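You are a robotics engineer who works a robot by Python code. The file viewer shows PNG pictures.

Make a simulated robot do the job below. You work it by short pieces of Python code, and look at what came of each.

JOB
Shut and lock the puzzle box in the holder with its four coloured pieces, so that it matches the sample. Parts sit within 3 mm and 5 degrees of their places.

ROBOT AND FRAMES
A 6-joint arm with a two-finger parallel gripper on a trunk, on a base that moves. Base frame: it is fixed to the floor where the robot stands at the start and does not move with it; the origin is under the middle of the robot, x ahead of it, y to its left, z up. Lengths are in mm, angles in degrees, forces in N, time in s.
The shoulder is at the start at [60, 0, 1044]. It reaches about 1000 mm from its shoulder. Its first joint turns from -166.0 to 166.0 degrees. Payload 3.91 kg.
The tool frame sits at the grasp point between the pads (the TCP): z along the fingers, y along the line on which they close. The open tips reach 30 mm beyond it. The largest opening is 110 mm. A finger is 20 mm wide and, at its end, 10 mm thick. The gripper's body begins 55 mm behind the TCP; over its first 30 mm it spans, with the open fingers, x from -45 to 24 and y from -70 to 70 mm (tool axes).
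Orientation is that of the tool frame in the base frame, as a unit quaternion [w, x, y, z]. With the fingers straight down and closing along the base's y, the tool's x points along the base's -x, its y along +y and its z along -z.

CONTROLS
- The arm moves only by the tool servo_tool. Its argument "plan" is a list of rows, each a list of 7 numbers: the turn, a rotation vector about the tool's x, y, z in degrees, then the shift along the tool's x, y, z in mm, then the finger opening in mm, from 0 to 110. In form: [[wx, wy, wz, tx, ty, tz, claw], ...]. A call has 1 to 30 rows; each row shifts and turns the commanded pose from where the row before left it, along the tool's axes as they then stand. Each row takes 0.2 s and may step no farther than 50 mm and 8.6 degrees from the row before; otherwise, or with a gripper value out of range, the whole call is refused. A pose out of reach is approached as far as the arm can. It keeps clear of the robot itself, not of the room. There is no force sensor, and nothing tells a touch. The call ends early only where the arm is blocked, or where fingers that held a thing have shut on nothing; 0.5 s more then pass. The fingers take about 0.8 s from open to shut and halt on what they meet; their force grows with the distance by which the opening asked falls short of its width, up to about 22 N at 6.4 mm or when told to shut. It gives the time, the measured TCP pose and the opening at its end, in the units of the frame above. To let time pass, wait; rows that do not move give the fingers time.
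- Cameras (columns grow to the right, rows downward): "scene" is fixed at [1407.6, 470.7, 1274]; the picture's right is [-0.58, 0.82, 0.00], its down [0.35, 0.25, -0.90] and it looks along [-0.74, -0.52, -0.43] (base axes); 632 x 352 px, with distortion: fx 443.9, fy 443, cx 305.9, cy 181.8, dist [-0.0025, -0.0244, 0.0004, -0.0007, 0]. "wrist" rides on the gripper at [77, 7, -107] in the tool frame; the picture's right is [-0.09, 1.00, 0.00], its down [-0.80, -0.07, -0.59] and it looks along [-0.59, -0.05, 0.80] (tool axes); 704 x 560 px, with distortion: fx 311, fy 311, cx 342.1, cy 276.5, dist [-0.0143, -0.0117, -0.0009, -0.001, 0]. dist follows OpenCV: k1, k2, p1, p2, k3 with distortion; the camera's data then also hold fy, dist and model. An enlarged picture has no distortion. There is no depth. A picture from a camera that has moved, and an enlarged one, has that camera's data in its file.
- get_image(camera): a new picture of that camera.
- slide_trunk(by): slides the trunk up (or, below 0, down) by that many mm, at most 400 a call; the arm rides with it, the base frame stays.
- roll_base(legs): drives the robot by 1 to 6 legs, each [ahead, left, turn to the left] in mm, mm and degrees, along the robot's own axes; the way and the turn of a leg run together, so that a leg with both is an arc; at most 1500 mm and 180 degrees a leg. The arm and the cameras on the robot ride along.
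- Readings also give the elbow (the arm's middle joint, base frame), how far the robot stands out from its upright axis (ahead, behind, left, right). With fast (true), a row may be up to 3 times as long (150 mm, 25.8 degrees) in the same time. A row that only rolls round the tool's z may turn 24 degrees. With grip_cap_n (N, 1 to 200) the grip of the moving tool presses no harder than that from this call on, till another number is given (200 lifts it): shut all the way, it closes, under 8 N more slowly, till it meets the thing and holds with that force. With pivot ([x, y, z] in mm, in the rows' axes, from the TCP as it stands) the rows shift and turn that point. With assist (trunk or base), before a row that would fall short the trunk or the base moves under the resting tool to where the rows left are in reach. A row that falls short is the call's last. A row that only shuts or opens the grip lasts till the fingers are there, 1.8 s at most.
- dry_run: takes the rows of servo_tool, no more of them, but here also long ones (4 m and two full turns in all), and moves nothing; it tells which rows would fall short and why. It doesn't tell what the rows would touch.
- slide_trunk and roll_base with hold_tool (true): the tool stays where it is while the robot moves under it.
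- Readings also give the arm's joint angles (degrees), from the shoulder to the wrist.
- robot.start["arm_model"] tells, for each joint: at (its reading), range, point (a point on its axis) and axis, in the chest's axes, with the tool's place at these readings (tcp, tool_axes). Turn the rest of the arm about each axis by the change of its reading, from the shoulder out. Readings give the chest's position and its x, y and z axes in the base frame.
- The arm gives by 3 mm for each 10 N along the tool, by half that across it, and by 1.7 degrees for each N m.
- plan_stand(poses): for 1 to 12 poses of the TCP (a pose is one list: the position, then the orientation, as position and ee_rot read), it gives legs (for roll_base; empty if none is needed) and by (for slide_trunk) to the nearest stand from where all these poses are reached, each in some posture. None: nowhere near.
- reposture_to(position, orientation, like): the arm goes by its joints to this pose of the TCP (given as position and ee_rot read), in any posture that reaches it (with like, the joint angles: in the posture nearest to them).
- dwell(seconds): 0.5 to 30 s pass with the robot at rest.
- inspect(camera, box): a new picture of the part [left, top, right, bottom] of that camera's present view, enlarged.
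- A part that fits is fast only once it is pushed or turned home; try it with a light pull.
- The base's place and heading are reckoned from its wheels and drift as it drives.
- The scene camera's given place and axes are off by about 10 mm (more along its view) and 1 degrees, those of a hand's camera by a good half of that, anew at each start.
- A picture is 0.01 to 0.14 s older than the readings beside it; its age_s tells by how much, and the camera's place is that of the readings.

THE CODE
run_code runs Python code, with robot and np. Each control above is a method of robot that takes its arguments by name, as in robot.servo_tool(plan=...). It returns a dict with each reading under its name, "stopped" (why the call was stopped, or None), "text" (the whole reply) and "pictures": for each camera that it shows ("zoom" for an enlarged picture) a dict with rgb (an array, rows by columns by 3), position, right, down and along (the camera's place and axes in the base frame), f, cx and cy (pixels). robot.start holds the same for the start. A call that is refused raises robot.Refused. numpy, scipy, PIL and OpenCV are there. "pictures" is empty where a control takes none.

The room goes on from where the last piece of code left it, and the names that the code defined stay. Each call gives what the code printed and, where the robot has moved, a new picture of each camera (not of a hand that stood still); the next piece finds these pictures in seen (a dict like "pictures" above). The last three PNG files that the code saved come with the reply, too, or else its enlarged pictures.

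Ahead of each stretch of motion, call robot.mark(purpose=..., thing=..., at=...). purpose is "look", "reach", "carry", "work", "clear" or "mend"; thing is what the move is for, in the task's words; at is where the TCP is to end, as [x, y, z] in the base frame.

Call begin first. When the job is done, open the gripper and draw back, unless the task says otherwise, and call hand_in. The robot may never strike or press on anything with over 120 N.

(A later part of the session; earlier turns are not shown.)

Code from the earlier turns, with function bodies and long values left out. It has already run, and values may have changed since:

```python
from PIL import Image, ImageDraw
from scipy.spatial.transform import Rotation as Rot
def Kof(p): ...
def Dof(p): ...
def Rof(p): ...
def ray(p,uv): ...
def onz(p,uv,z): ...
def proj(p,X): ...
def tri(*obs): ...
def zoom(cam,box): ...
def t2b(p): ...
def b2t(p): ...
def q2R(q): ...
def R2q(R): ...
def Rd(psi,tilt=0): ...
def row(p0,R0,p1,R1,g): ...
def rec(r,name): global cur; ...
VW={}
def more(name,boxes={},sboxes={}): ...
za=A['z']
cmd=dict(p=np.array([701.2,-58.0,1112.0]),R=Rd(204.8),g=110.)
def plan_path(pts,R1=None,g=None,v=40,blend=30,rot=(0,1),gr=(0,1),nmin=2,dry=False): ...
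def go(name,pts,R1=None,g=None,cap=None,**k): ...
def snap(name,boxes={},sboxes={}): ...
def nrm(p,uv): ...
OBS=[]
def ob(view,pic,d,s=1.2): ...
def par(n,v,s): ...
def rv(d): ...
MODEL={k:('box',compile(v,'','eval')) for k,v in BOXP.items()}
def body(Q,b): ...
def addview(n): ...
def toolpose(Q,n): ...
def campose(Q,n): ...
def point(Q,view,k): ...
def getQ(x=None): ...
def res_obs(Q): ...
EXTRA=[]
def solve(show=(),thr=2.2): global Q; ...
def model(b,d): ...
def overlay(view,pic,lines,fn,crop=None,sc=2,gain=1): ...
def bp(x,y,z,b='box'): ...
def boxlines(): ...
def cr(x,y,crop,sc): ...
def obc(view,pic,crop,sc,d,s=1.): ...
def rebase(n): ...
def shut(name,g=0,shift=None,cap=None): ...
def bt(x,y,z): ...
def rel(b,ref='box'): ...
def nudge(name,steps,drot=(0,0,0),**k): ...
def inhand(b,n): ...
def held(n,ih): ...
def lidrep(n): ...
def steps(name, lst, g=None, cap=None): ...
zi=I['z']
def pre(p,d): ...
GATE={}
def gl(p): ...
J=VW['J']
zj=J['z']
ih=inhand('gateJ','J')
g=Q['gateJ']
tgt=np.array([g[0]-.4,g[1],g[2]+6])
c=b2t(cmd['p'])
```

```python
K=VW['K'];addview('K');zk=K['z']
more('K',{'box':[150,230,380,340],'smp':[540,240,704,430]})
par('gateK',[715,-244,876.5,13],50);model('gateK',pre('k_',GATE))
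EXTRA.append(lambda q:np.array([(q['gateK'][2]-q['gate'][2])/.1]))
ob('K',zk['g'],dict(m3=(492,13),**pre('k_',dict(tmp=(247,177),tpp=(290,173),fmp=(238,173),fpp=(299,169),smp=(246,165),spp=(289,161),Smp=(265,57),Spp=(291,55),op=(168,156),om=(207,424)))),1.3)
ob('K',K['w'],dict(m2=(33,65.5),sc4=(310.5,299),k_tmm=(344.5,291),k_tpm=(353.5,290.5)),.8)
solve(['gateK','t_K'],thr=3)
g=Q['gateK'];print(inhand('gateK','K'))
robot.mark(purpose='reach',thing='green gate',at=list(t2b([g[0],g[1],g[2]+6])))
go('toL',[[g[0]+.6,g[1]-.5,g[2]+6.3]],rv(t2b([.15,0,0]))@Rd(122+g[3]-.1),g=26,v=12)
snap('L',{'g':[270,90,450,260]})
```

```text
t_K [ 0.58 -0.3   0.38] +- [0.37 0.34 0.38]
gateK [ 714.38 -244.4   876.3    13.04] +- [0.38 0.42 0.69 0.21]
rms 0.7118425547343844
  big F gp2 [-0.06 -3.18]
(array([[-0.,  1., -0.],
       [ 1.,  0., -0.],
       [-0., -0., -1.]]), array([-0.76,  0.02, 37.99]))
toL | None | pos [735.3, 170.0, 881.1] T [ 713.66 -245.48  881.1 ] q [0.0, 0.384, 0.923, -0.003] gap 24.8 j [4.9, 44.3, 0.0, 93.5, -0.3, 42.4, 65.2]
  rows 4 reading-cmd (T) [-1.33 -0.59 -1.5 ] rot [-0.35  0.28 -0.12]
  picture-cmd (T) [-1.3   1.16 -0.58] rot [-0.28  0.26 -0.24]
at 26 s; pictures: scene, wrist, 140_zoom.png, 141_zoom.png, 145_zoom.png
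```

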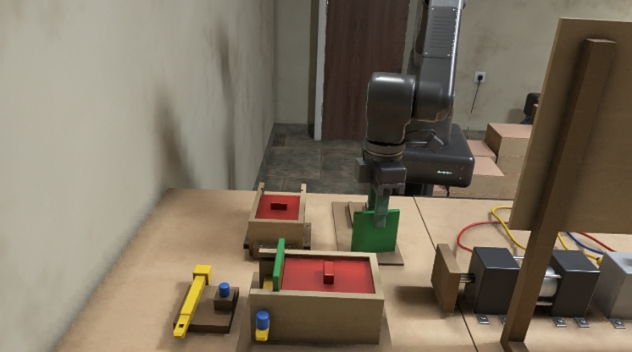

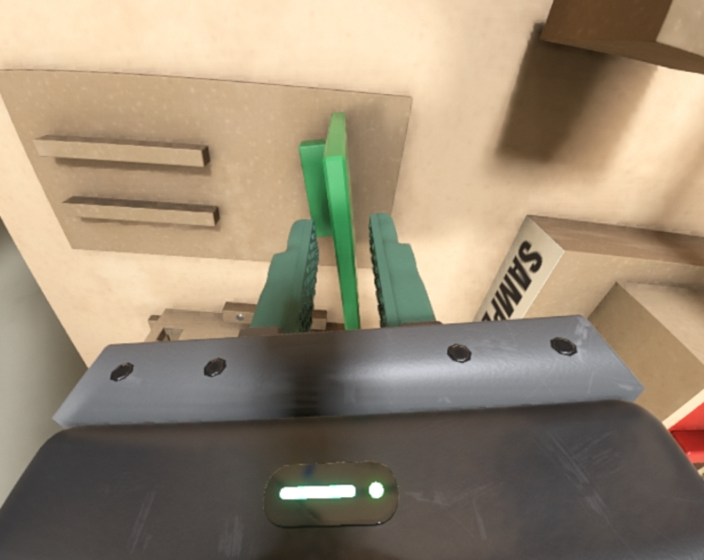

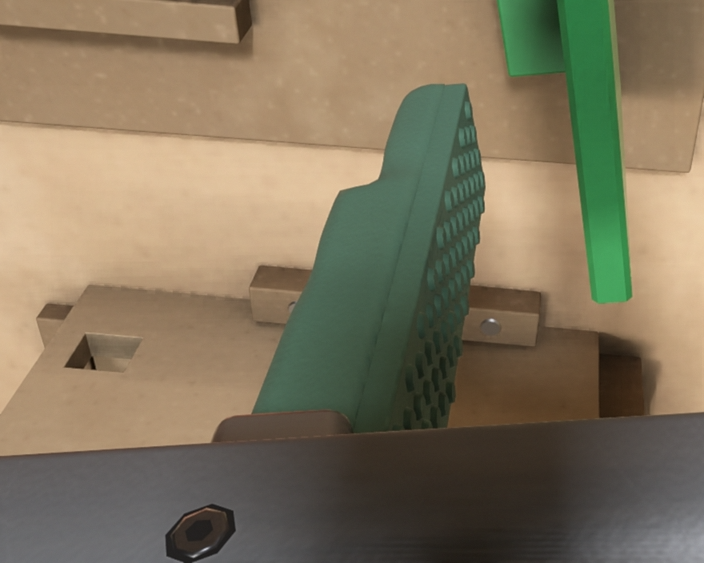

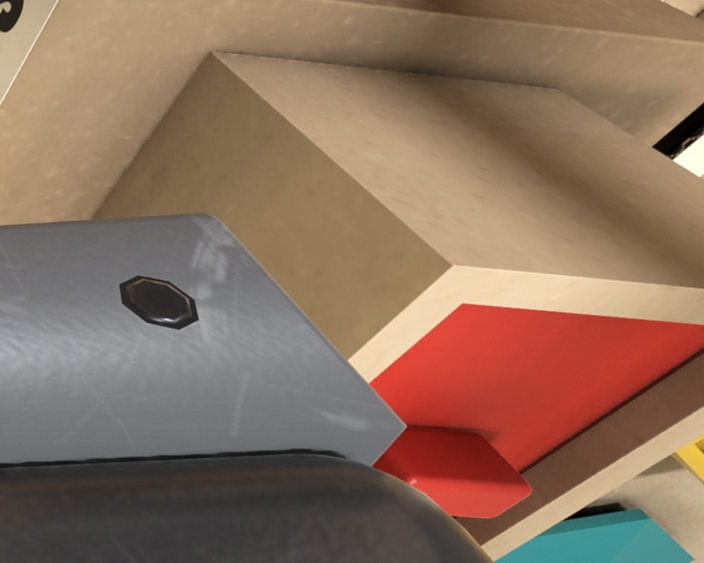

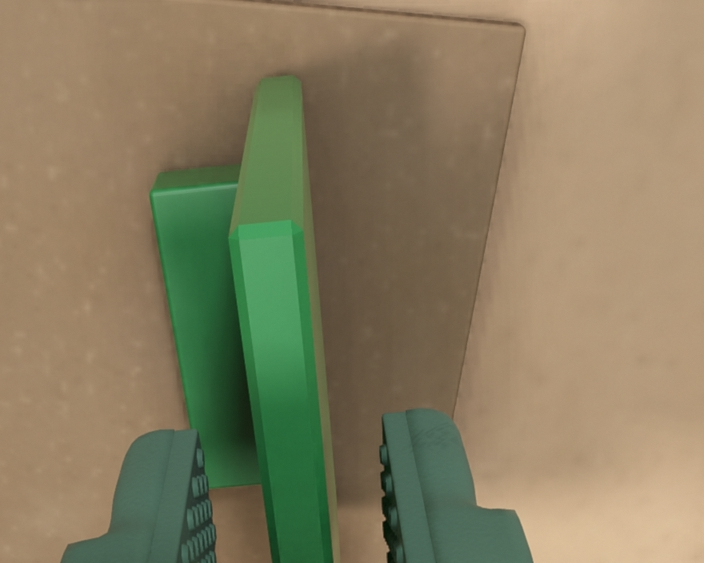

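```python
L=VW['L'];addview('L');zl=L['z']
ob('L',zl['g'],dict(m3=(526,26),**pre('k_',dict(tmp=(239,239),tpp=(293,235),fmp=(228,236),fpp=(304,230),smp=(238,225),spp=(292,221),Smp=(264,77),Spp=(295,75),op=(153,193)))),1.3)
ob('K',zk['box'],dict(sc4=(491,327),**pre('2',dict(hp1=(84,334),hp2=(142,338),hp3=(126,372),hp4=(64,368),fpb=(88,285)))),1.3)
shut('grip gate',0)
if 6<cur['finger_gap']<10:
    snap('M',{'g':[270,90,450,260]})
    tgt=b2t(bp(31.8,0,8+90.2+5.6,'box2'));c=b2t(cmd['p'])
    robot.mark(purpose='carry',thing='green gate',at=list(t2b(tgt)))
    go('toN',[[c[0],c[1],935],[650,-325,972],[tgt[0],tgt[1],972],tgt],Rd(122+Q['box2'][3]),v=30,blend=[25,30,20],rot=(.12,.85))
    snap('N',{'g':[270,90,450,260]})
```

```text
grip gate | None | pos [735.4, 169.6, 881.2] T [ 713.53 -245.87  881.2 ] q [-0.001, 0.384, 0.923, -0.003] gap 7.1 j [5.0, 44.3, 0.0, 93.4, -0.2, 42.5, 65.2]
  picture-cmd (T) [-1.45  0.75 -0.42] rot [-0.25  0.32 -0.24]
toN | None | pos [742.0, -43.5, 958.6] T [ 606.2  -430.09  958.6 ] q [0.001, 0.473, 0.881, -0.001] gap 6.9 j [30.9, 36.9, 0.0, 89.5, -0.2, 53.5, 50.5]
  rows 11 reading-cmd (T) [ 2.52 -0.55 -0.35] rot [-0.16  0.04  0.28]
  picture-cmd (T) [ 1.92 -0.42  0.54] rot [-0.06  0.14  0.08]
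at 29 s; pictures: scene, wrist, 149_zoom.png, 153_zoom.png
```

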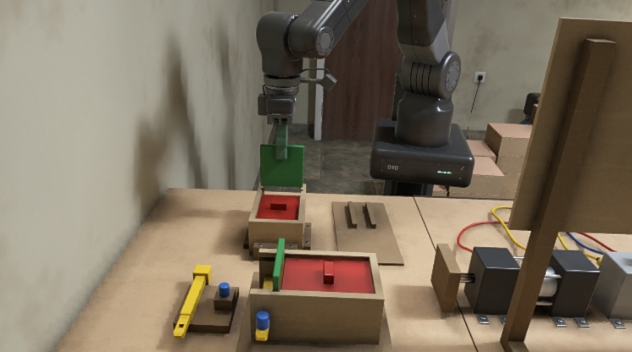

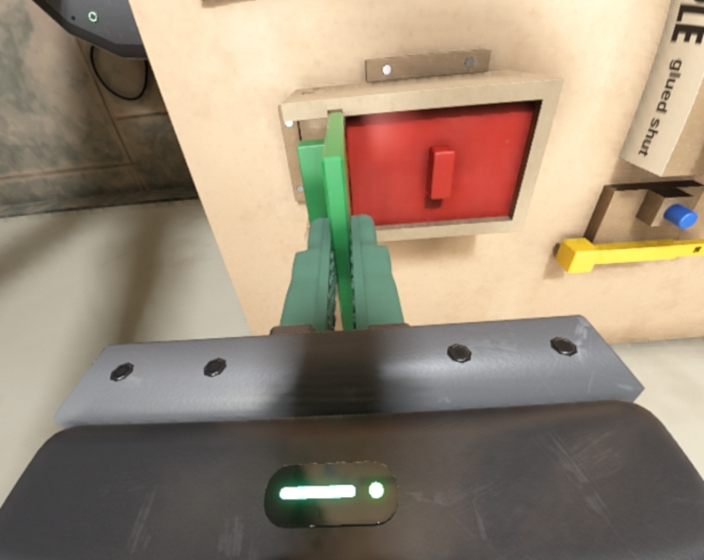

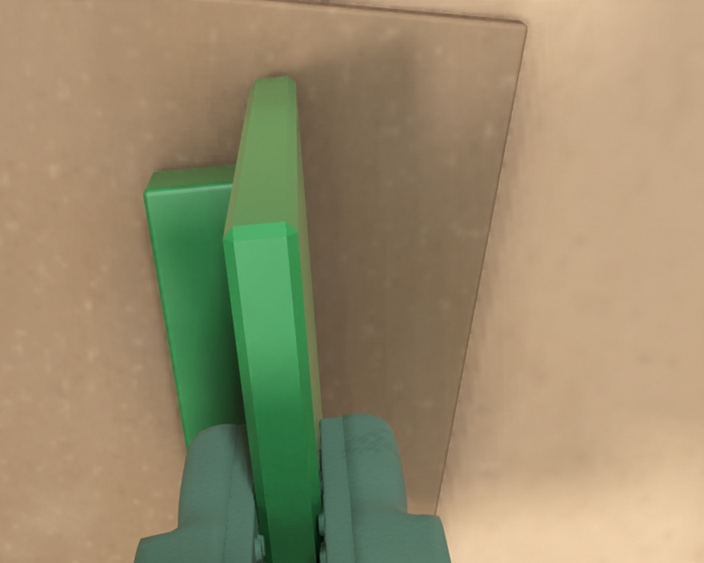

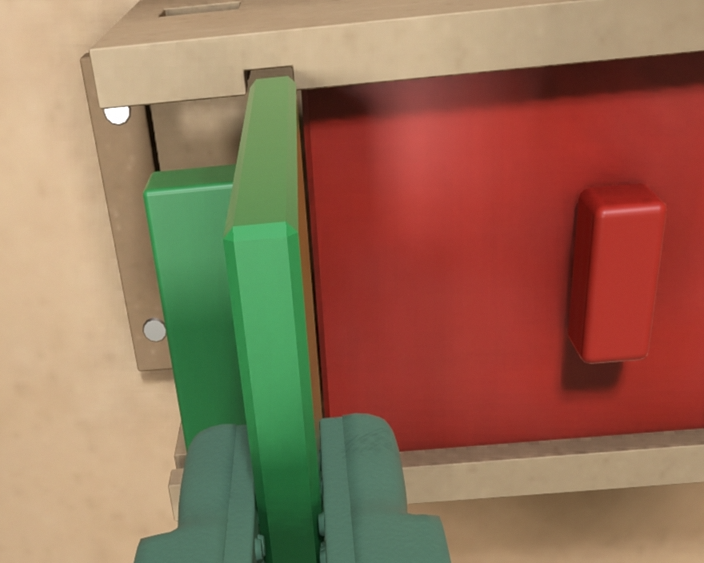

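```python
N=VW['N'];addview('N');zn=N['z']
more('N',{'c':[275,55,395,151],'b':[370,45,600,245]},{'s':[245,138,320,198]})
```

```text
at 29 s; pictures: 155_zoom.png, 156_zoom.png, 157_zoom.png
```

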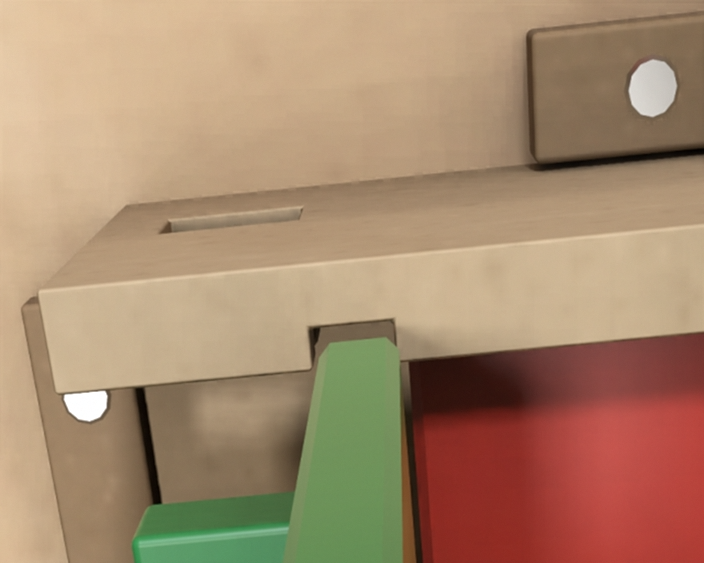

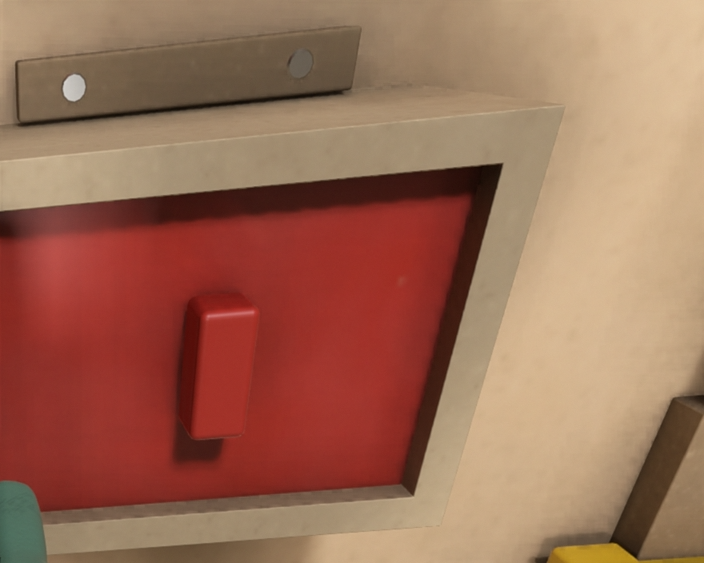

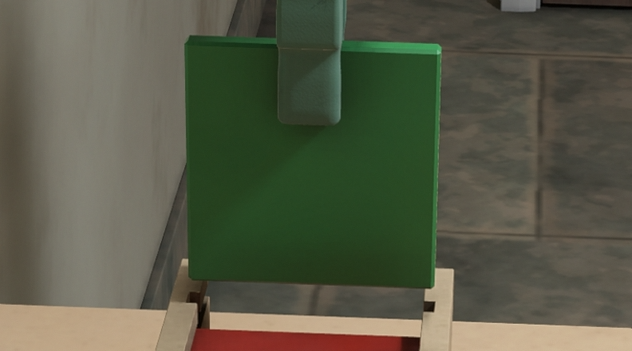

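```python
more('N',{'bar':[548,170,704,295]},{'sbar':[165,260,245,340],'s2':[245,170,320,229]})
```

```text
at 29 s; pictures: 158_zoom.png, 159_zoom.png, 160_zoom.png
```

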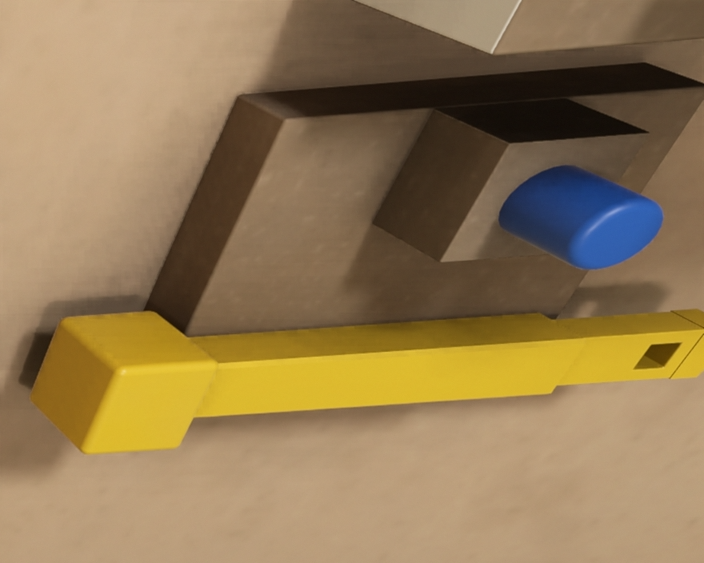

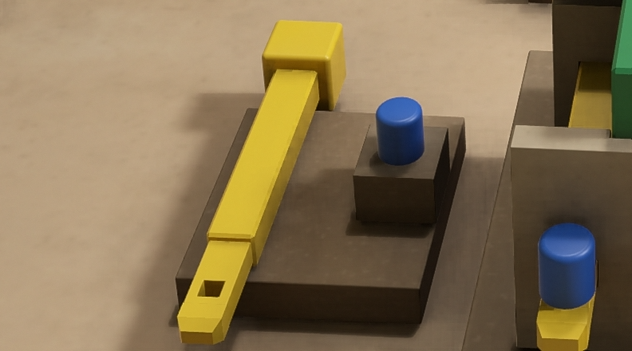

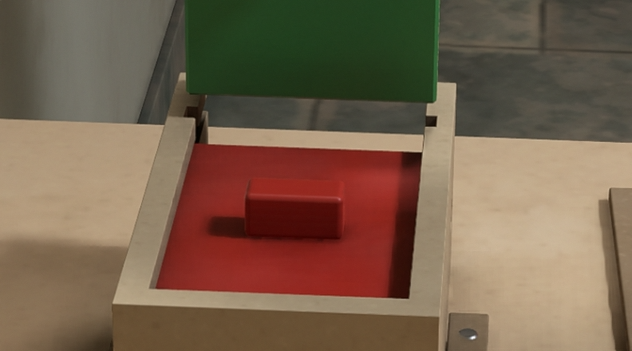

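```python
par('gateN',[606,-430,953,0,0,1.3],50);model('gateN',pre('n_',GATE))
ob('N',zn['g'],dict(sc1=(154,330),**pre('n_',dict(tmp=(233,241),tpp=(287,236),fmp=(223,237),fpp=(298,232),smp=(232,227),spp=(286,222),op=(147,193)))),1.2)
ob('N',zn['c'],dict(sc3=(653,88),n_Smp=(330,343),n_Spp=(386,338),**pre('2',dict(fpo=(39,291),fpi=(57,393),fpb=(128,205),sp1=(311,369),sp2=(307,326),sp3=(395,318),hp1=(170,220),hp2=(303,206)))),1.2)
ob('N',zn['b'],dict(sc4=(300,63),**pre('2',dict(bpo=(564,106),bpi=(503,163),bmi=(414,495),bmo=(441,525)))),1.2)
ob('S',zn['s'],pre('n_',dict(fpm=(188,46),fpp=(436,54),Fpm=(192,279),Fpp=(430,287))),1.8)
ob('S',zn['s2'],pre('2',dict(bmo=(112,303),bmi=(150,289),bpi=(409,298),bpo=(440,316),fpo=(456,84),sp3=(437,127),sp2=(437,116))),1.3)
def gate_grip(q):
    R,p=toolpose(q,'N');Rl,pl=body(q,'gateN');M=R.T@Rl;t=R.T@(pl-p)
    return np.array([np.degrees(M[0,0])/.15,np.degrees(M[2,0])/.2,t[1]/.2])
EXTRA.append(gate_grip)
solve(['gateN','box2','t_N','r_N','he_t','he_r','gw','gh','gt'],thr=3)
IG=inhand('gateN','N');print(IG[1],np.round(IG[0],4).tolist());print(inhand('gateK','L')[1],np.round(inhand('gateK','L')[0],4).tolist())
R,p=rel('gateN','box2');print('gate in box',p,np.degrees(Rot.from_matrix(R).as_rotvec()),'bottom',p+R@[0,0,-Q['gh']],'slot mid',(Q['s1']+Q['s2'])/2)
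```

```text
he_t [-2.26 -0.73  1.98] +- [0.27 0.16 0.59]
he_r [ 0.08 -0.27  0.2 ] +- [0.04 0.05 0.06]
box2 [ 571.74 -430.46  855.15    1.29] +- [0.26 0.34 0.64 0.09]
gt [4.05] +- [0.04]
gw [43.41] +- [0.1]
gh [90.02] +- [0.3]
t_N [-0.97  0.38  0.32] +- [0.29 0.26 0.3 ]
r_N [-0.03  0.11  0.01] +- [0.07 0.07 0.07]
gateN [ 604.88 -429.11  954.07   -0.07    0.18    1.48] +- [0.3  0.38 0.73 0.1  0.1  0.14]
rms 0.7087593038649243
  big F gp2 [-0.06 -3.14]
  big J j_ip [1.01 2.92]
[ 0.55 -0.01  5.3 ] [[0.0006, 1.0, -0.0011], [1.0, -0.0006, -0.0004], [-0.0004, -0.0011, -1.0]]
[0.61 0.88 5.45] [[0.0067, 1.0, -0.0016], [1.0, -0.0067, -0.0062], [-0.0062, -0.0016, -1.0]]
gate in box [33.16  0.6  98.92] [-0.07  0.18  0.19] bottom [32.88  0.49  8.9 ] slot mid 31.803153911404706
at 29 s; pictures: none, as the robot has not moved
```

```python
steps('toO',[[-.5,-.2,-2,0,-.1,-.1],[-.8,-.4,-5,0,-.15,-.15],[-.8,-.4,-6.7,0,-.15,-.15]])
snap('O',{'c':[275,55,395,151],'b':[370,45,600,245]},{'s':[245,138,320,198]})
```

```text
toO | None | pos [740.0, -43.9, 950.5] T [ 604.29 -429.37  950.5 ] q [0.0, 0.476, 0.879, -0.001] gap 6.9 j [31.1, 37.5, 0.0, 90.0, -0.1, 52.5, 50.8]
  reading-cmd (T) [ 1.41  0.59 -1.75] rot [-0.06  0.25  0.02]
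  picture-cmd (T) [-0.21 -0.31  0.33] rot [-0.05  0.34 -0.2 ]
at 30 s; pictures: scene, wrist, 163_zoom.png, 164_zoom.png, 165_zoom.png
```

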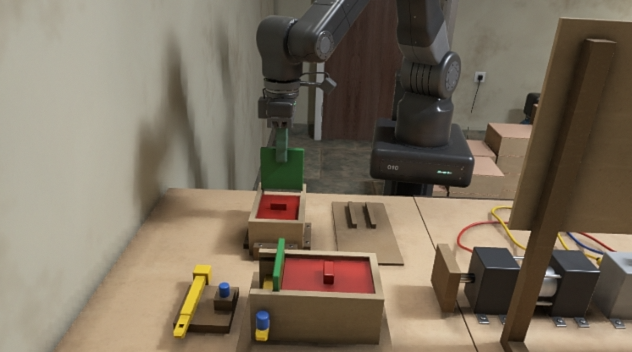

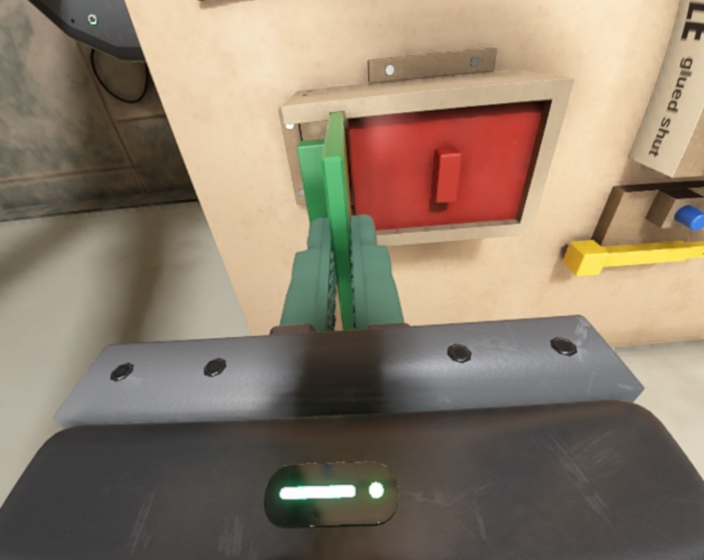

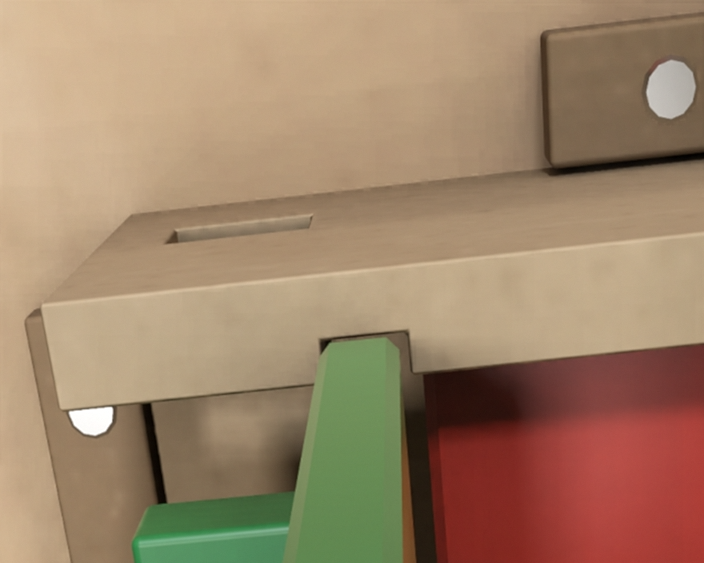

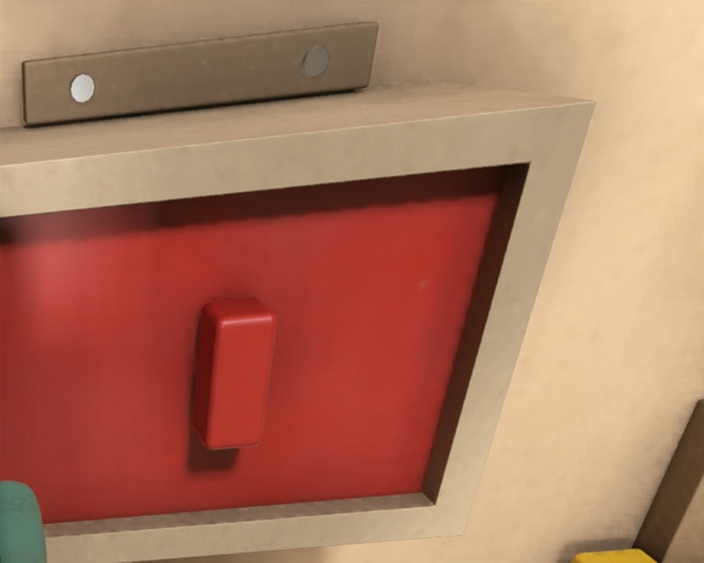

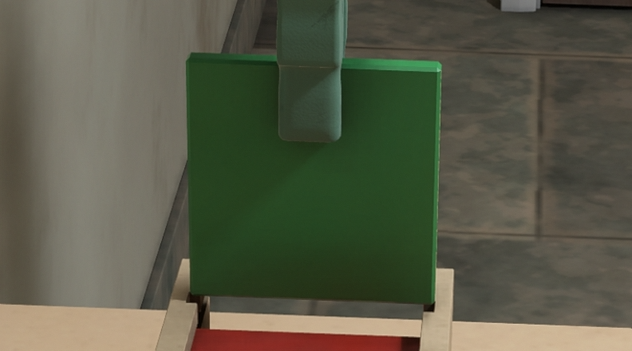

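```python
O=VW['O'];addview('O');zo=O['z']
ob('O',zo['c'],dict(sc3=(671,89),**pre('2',dict(fpo=(42,304),fpi=(61,411),fpb=(132,214),sp2=(318,339),sp3=(409,330),sp4=(413,374),hp1=(176,229),hp2=(314,214)))),1.2)
ob('O',zo['b'],dict(sc4=(316,61),**pre('2',dict(bpo=(595,101),bpi=(530,162),bmi=(436,505),bmo=(464,535)))),1.2)
solve(['t_O'],thr=3)
R,p=held('O',IG);Rb,pb=rel('box2');R,p=Rb.T@R,Rb.T@(p-pb);bot=p+R@[0,0,-Q['gh']];print(p,np.degrees(Rot.from_matrix(R).as_rotvec()),'bottom',bot)
dx,dy=(31.8-bot[0])*.7,-bot[1]*.7
if abs(dx)<1 and abs(dy)<1:
    robot.mark(purpose='work',thing='green gate',at=list(bp(31.8,0,28.4,'box2')))
    steps('toP',[[dx,dy,-z,0,-.1,0] for z in (1,3,6,10,15,21,25)])
    snap('P',{'c':[255,55,435,199]},{'s':[245,148,320,208]})
```

```text
t_O [-0.32  0.12  0.23] +- [0.25 0.24 0.28]
rms 0.7046849767812742
  big F gp2 [-0.06 -3.04]
  big J j_ip [1.01 2.92]
[31.33  0.63 91.34] [-0.02  0.2  -0.3 ] bottom [31.02  0.59  1.33]
toP | None | pos [739.2, -46.1, 926.4] T [ 602.45 -430.81  926.4 ] q [0.001, 0.478, 0.879, 0.002] gap 6.9 j [31.2, 39.9, 0.0, 91.0, 0.3, 48.8, 50.4]
  reading-cmd (T) [-0.99 -0.45 -0.85] rot [ 0.01 -0.01 -0.18]
  picture-cmd (T) [-0.86  1.88 -0.56] rot [-0.03 -0.12 -0.1 ]
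at 32 s; pictures: scene, wrist, 169_zoom.png, 170_zoom.png
```

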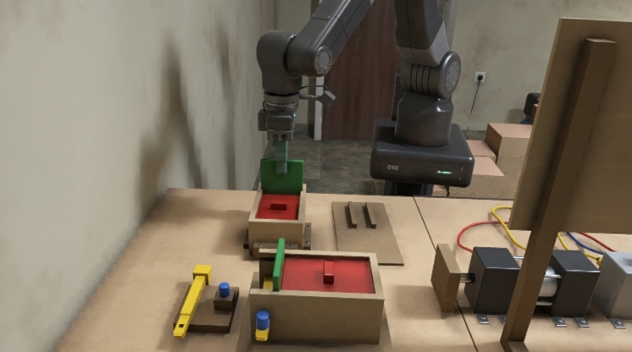

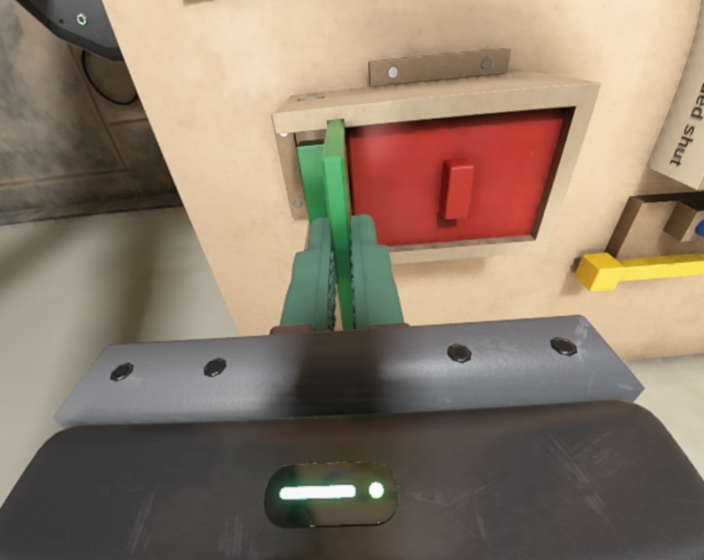

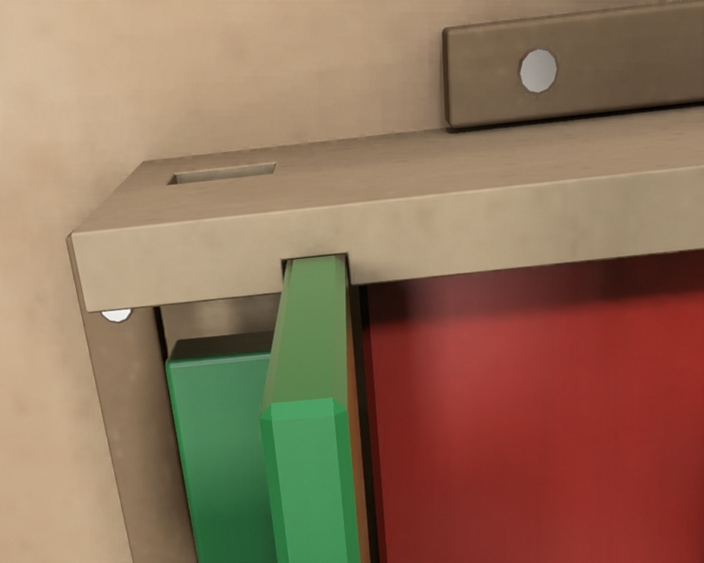

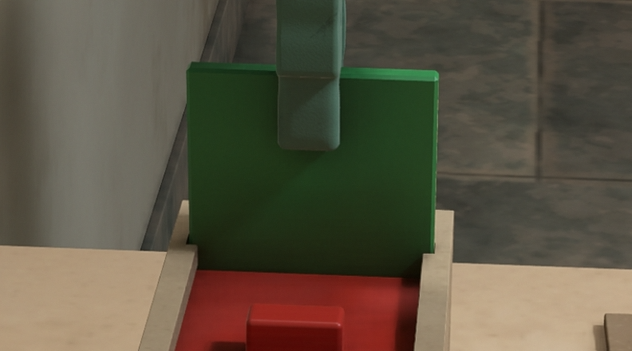

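```python
steps('toQ',[[.2,-.3,-z] for z in (4,12,22,31,37,41,43.5,45)])
snap('Q',{'c':[215,40,465,240],'d':[215,200,365,320]},{'s':[245,170,320,229]})
```

```text
toQ | None | pos [739.8, -45.1, 883.2] T [ 603.49 -430.28  883.2 ] q [0.001, 0.478, 0.879, 0.001] gap 6.9 j [31.2, 44.8, 0.0, 91.8, 0.1, 43.3, 50.6]
  reading-cmd (T) [-0.16  0.37  0.95] rot [-0.05  0.09 -0.18]
  picture-cmd (T) [0.47 0.45 1.03] rot [ 0.07  0.14 -0.17]
at 34 s; pictures: scene, wrist, 174_zoom.png, 175_zoom.png, 176_zoom.png
```

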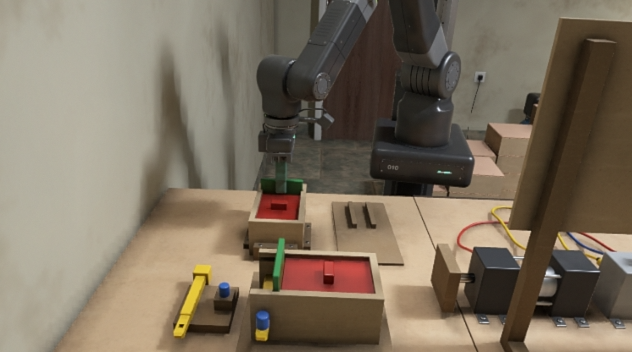

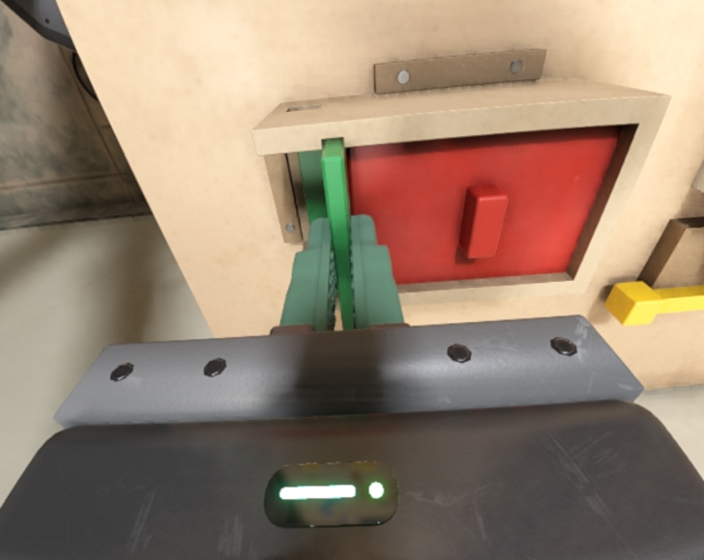

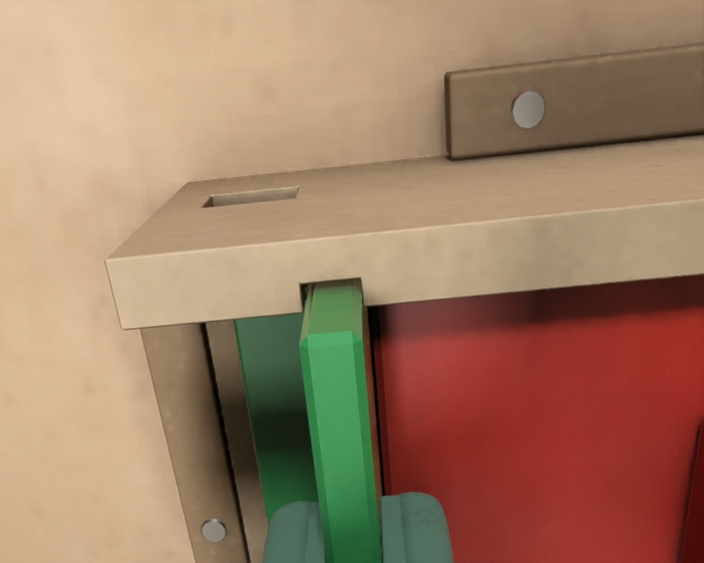

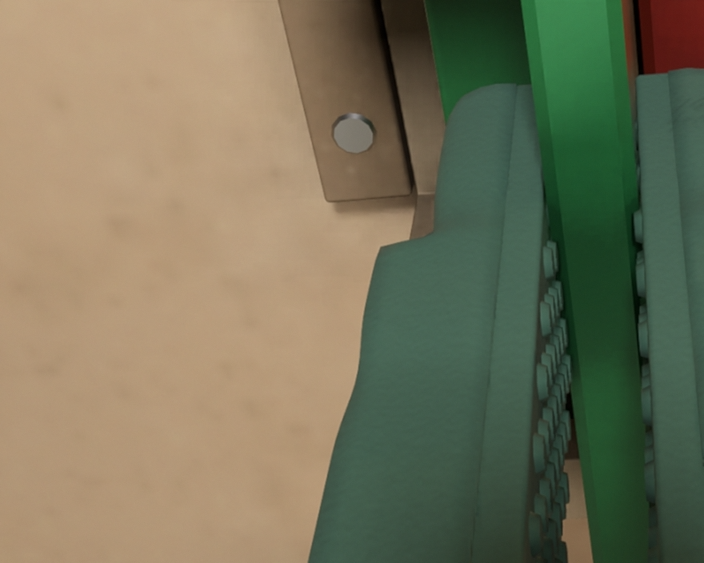

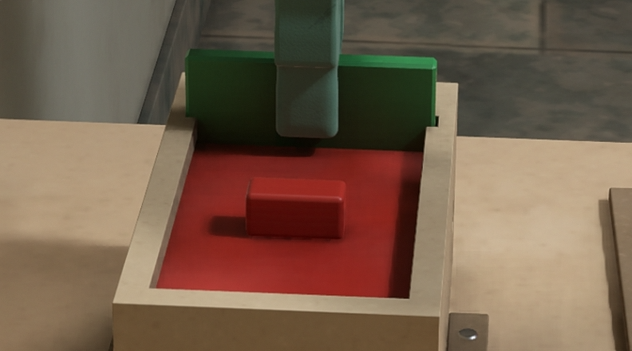

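```python
QQ=VW['Q'];addview('Q');zq=QQ['z']
more('Q',{'b':[490,40,704,300]},{'smp':[240,230,395,350]})
par('bar',[860,-535,805,0],50)
for n,v in dict(hl=24,hw=11,hz=11,bw=7.5,bh=6.5,L1=88,tw=7,th=4.3,L2=120,L3=128,ew=5,eh=2,xh=113,hs=3.5).items(): par(n,v,10)
BAR={}
for b,sb in(('m','-'),('p','+')):
    for c,sc in(('t','+'),('b','-')):
        for k,(x,y,z) in dict(h0=('-hl','hw','hz'),h1=('0','hw','hz'),s0=('0','bw','bh'),s1=('L1','bw','bh'),t1=('L1','tw','th'),t2=('L2','tw','th'),e=('L3','ew','eh'),o0=('xh-hs','hs','th'),o1=('xh+hs','hs','th')).items(): BAR[k+b+c]=f'{x},{sb}{y},{sc}{z}'
model('bar',pre('b_',BAR))
ob('N',zn['bar'],pre('b_',dict(h0pt=(120,369),h1pt=(217,362),h1mt=(180,447),h0mt=(84,454),h0pb=(64,317),h1pb=(155,311),h0mb=(30,397),s0mt=(195,417),s1pt=(587,339),s1mt=(550,393),s1pb=(537,313))),2.5)
ob('N',zn['bar'],pre('b_',dict(t2mt=(671,378),t2pb=(671,311),o0pt=(653,344),o1pt=(682,342),o1mt=(664,367),o0mt=(634,369))),1.5)
ob('S',zn['sbar'],pre('b_',dict(h0mt=(279,21),h0pt=(343,23),h1pt=(331,62),h1mt=(263,59),s0mt=(274,70),s0pt=(317,72),s1mt=(208,236),s1pt=(254,238))),2.5)
ob('S',zn['sbar'],pre('b_',dict(t2mt=(179,317),t2pt=(222,319),emt=(183,332),ept=(212,333),emb=(184,343),epb=(213,344),o0mt=(203,280),o0pt=(225,281),o1pt=(220,297),o1mt=(197,296))),1.5)
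ob('A',za['smp'],pre('b_',dict(h0mt=(37,302),h0pt=(92,291),h1pt=(99,326),h1mt=(47,336))),2.5)
for k in('bk1','bk2','bk3','pintop'): par('P_'+k,t2b([910,-480,820]),1000)
ob('N',zn['bar'],dict(bk1=(509,143),bk2=(649,132),bk3=(441,261)),1.5);ob('I',zi['pin'],dict(bk1=(451,205),bk2=(685,188),bk3=(337,377)),1.5);ob('S',zn['sbar'],dict(bk2=(435,179),bk1=(449,127),bk3=(372,125)),1.5)
ob('N',zn['bar'],dict(pintop=(618,230)),4);ob('I',zi['pin'],dict(pintop=(630,366)),5);ob('S',zn['sbar'],dict(pintop=(399,108)),2)
par('box3',Q['box2'],[5,5,50,3]);EXTRA.append(lambda q:np.array([(q['box3'][2]-q['box'][2])/.1]))
for k,(b,c) in list(MODEL.items()):
    if b=='box': MODEL['3'+k]=('box3',c)
ob('Q',zq['c'],dict(sc3=(529,109),sc1=(214,530),**pre('3',dict(fpo=(105,260),fpi=(122,329),fpb=(189,182),sp2=(299,284),sp3=(361,277),hp1=(211,195),hp2=(300,186)))),1.2)
ob('Q',QQ['w'],dict(sc4=(516.5,66),**pre('3',dict(bpo=(670.5,96),bpi=(638.5,123.5),bmi=(573.5,279.5)))),.8)
solve(['bar','box3','hl','hw','hz','bw','bh','L1','tw','th','L2','L3','ew','eh','xh','hs','P_bk1','P_bk2','P_bk3','P_pintop','h1','h2','hz1','hz2','k1','k2','kz1','kz2','sc_t','sc_r'],thr=3)
print('gate top',held('Q',IG)[1])
```

```text
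sc_t [-10.98  -7.23 -11.71] +- [1.42 1.4  1.36]
sc_r [ 1.04  1.17 -0.27] +- [0.08 0.08 0.08]
h1 [8.24] +- [0.07]
h2 [25.28] +- [0.08]
hz1 [-52.12] +- [0.18]
hz2 [-37.52] +- [0.18]
k1 [9.06] +- [0.08]
k2 [24.31] +- [0.09]
kz1 [-49.83] +- [0.15]
kz2 [-39.73] +- [0.13]
bar [ 846.45 -538.21  802.33    1.03] +- [0.57 0.56 0.73 0.14]
hl [22.85] +- [0.45]
hw [12.41] +- [0.23]
hz [12.15] +- [0.28]
bw [7.56] +- [0.27]
bh [6.95] +- [0.31]
L1 [89.13] +- [0.49]
tw [6.8] +- [0.26]
th [4.71] +- [0.23]
L2 [119.45] +- [0.58]
L3 [127.53] +- [0.56]
ew [4.62] +- [0.24]
eh [2.29] +- [0.31]
xh [111.43] +- [0.43]
hs [3.5] +- [0.11]
P_bk1 [ 881.28 -473.53  815.81] +- [0.67 0.48 0.75]
P_bk2 [ 908.86 -472.98  815.7 ] +- [0.7  0.51 0.75]
P_bk3 [ 882.03 -501.22  815.67] +- [0.7  0.5  0.75]
P_pintop [ 894.86 -486.6   833.37] +- [0.9  0.61 0.84]
box3 [ 571.41 -429.85  855.      1.01] +- [0.27 0.36 0.64 0.13]
rms 0.8292816443833108
  big F gp2 [-0.05 -3.02]
  big J j_ip [0.99 2.92]
  big N b_s0mt [-8.89  0.31]
  big S b_t2mt [ 2.41 -6.64]
  big S b_t2pt [ 1.95 -6.69]
  big A b_h0pt [-2.77  1.45]
gate top [32.38 -0.26 23.53]
at 34 s; pictures: 178_zoom.png, 179_zoom.png
```

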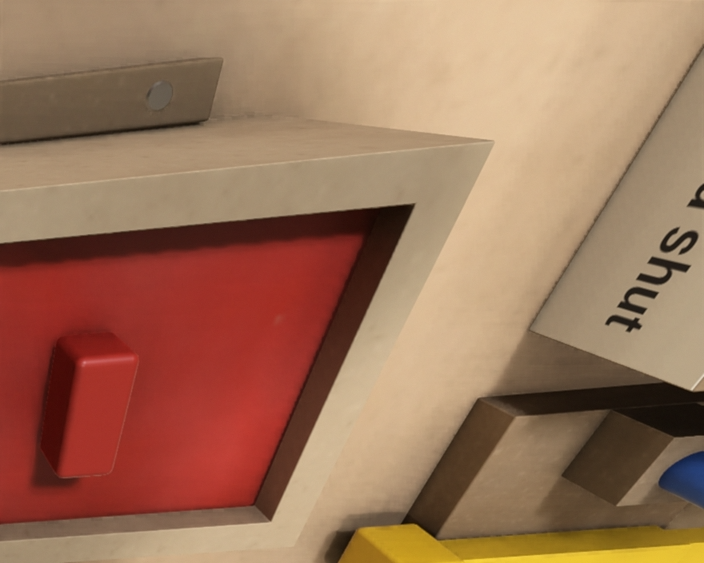

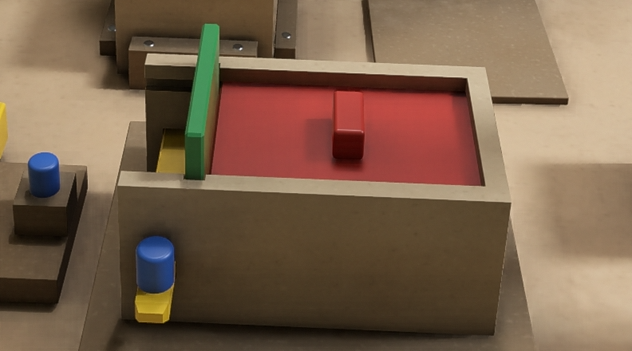

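```python
OBS[:]=[o for o in OBS if (o[0],o[1]) not in [('N','b_s0mt'),('S','b_t2mt'),('S','b_t2pt')]]
robot.mark(purpose='clear',thing='green gate',at=list(cmd['p']))
shut('release gate',30)
RBAR=Rd(212+Q['bar'][3],-35)
gp=b2t(bp(-17,0,0,'bar')-RBAR[:,2]*20);print('grasp TCP',gp)
robot.mark(purpose='reach',thing='yellow bar',at=list(t2b(gp)))
c=b2t(cmd['p'])
go('toR',[[c[0],c[1],932],[gp[0]-14,gp[1],928],gp+[-4,0,45]],RBAR,g=48,v=32,blend=[22,35],rot=(.09,.88),gr=(.15,.6))
snap('R')
```

```text
release gate | None | pos [738.9, -44.2, 881.5] T [ 603.2  -429.04  881.5 ] q [0.001, 0.478, 0.879, 0.001] gap 30.1 j [31.2, 44.9, 0.0, 92.0, 0.0, 43.0, 50.6]
grasp TCP [ 817.99 -538.72  818.71]
toR | None | pos [976.3, -24.6, 862.7] T [ 814.91 -538.22  862.7 ] q [0.288, -0.271, 0.915, 0.085] gap 46.9 j [35.0, 62.1, 0.0, 57.9, 38.2, 39.3, -68.9]
  rows 16 reading-cmd (T) [ 0.93  0.49 -1.01] rot [-0.03  0.07 -0.04]
  picture-cmd (T) [ 0.12  1.38 -2.84] rot [-0.01 -0.07 -0.14]
at 38 s; pictures: scene, wrist
```

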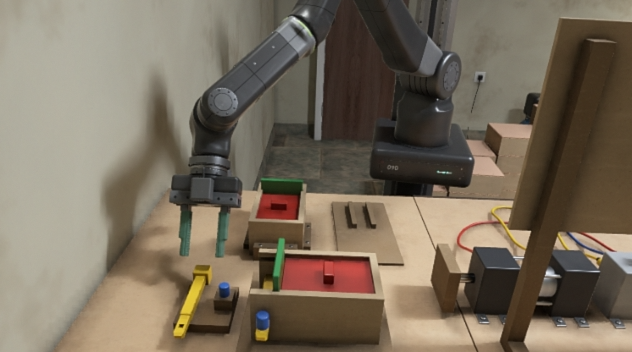

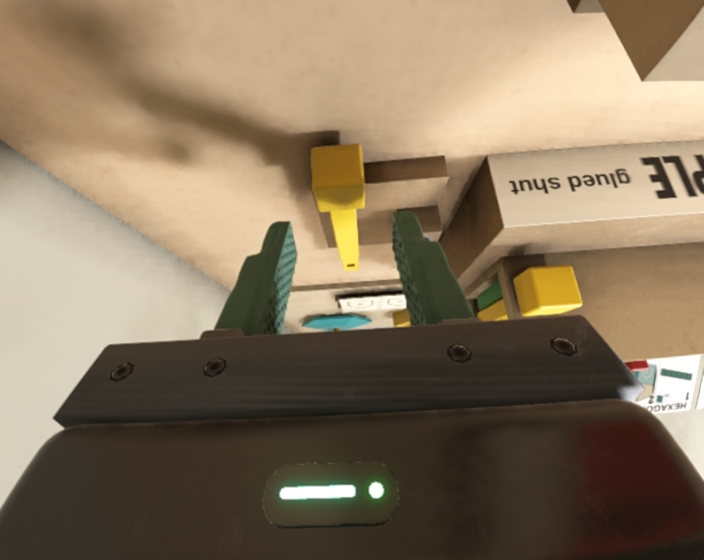

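```python
RR=VW['R'];addview('R');zr=RR['z']
more('R',{'bar':[275,130,465,282],'smp':[460,225,600,337]},{'sbox':[245,170,320,229]})
```

```text
at 38 s; pictures: 185_zoom.png, 186_zoom.png, 187_zoom.png
```

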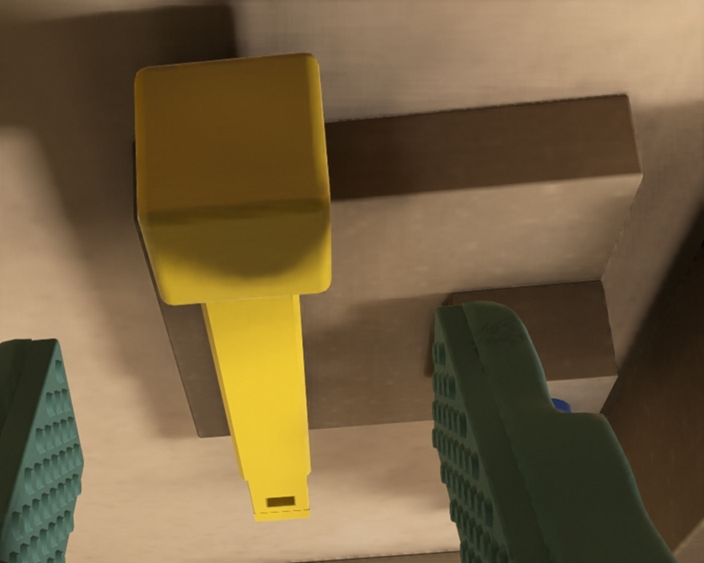

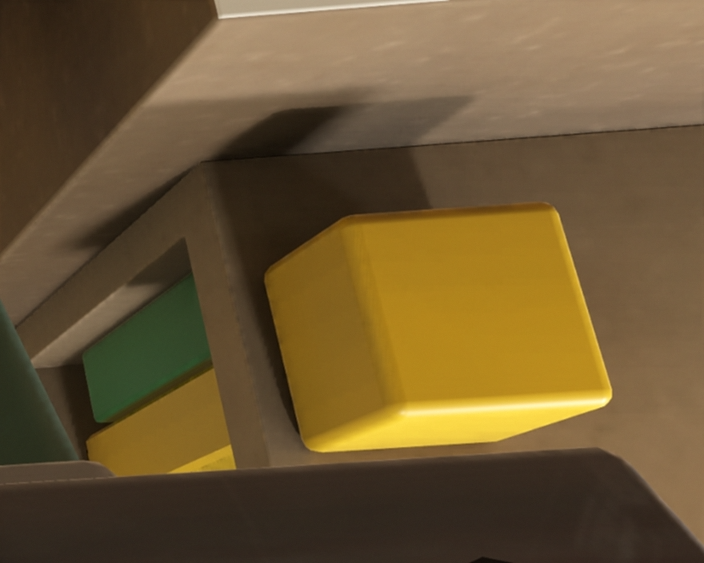

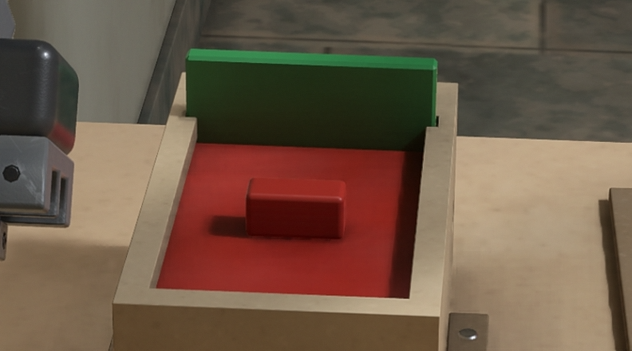

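```python
for k in('st1','st2'): par('P_'+k,t2b([850,-470,795]),1000)
ob('R',zr['bar'],pre('b_',dict(h0mb=(137,69),h0pb=(315,54),h1mt=(165,304),h1pt=(328,290),h0mt=(141,218),h0pt=(327,204))),2.5)
ob('R',zr['bar'],dict(bk1=(618,375),st1=(642,173),st2=(197,437),**pre('b_',dict(o0mt=(266,498),o0pt=(295,496),o1pt=(295,505),o1mt=(267,507),t2mt=(253,514),t2pt=(310,510)))),1.3)
ob('N',zn['bar'],dict(st1=(286,119)),1.5);ob('I',zi['pin'],dict(st1=(82,143)),1.5);ob('S',zn['sbar'],dict(st1=(465,118),st2=(176,280)),1.5)
solve(['bar','t_R','r_R','he_t','hl','hw','hz','tw','th','L2','L3','xh','P_bk1','P_pintop'],thr=3)
R,p=toolpose(Q,'R');print('actual-cmd',b2t(p-cmd['p']))
RBAR=Rd(212+Q['bar'][3],-35);gp=b2t(bp(-17,0,0,'bar')-RBAR[:,2]*20);print('grasp TCP',gp)
go('toS',[gp+[0,-.3,.7]],RBAR,g=42,v=14)
snap('T',{'bar':[275,195,425,335]},{'s':[160,215,290,340]})
```

```text
he_t [-2.19 -0.75  1.9 ] +- [0.22 0.15 0.48]
bar [ 845.95 -538.01  802.83    1.13] +- [0.52 0.38 0.56 0.11]
hl [22.44] +- [0.36]
hw [12.45] +- [0.13]
hz [12.14] +- [0.17]
tw [7.01] +- [0.18]
th [4.51] +- [0.18]
L2 [118.69] +- [0.45]
L3 [128.52] +- [0.53]
xh [111.61] +- [0.39]
P_bk1 [ 881.36 -473.49  815.74] +- [0.48 0.38 0.57]
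P_pintop [ 894.82 -486.48  833.42] +- [0.84 0.53 0.72]
t_R [-0.1  -0.09  0.03] +- [0.39 0.41 0.37]
r_R [ 0.01 -0.03 -0.01] +- [0.09 0.09 0.08]
rms 0.6775826853709446
  big F gp2 [-0.06 -3.01]
  big J j_ip [1.   2.92]
  big A b_h0pt [-2.72  1.54]
actual-cmd [ 0.42  0.85 -1.89]
grasp TCP [ 817.48 -538.58  819.21]
toS | None | pos [979.1, -23.4, 817.5] T [ 817.92 -538.69  817.5 ] q [0.288, -0.27, 0.915, 0.086] gap 43.1 j [35.0, 66.6, 0.0, 56.2, 40.3, 37.3, -71.5]
  rows 5 reading-cmd (T) [ 0.44  0.19 -2.41] rot [ 0.11  0.03 -0.22]
  picture-cmd (T) [-0.09  1.36 -0.48] rot [ 0.2   0.12 -0.22]
at 39 s; pictures: scene, wrist, 191_zoom.png, 192_zoom.png
```

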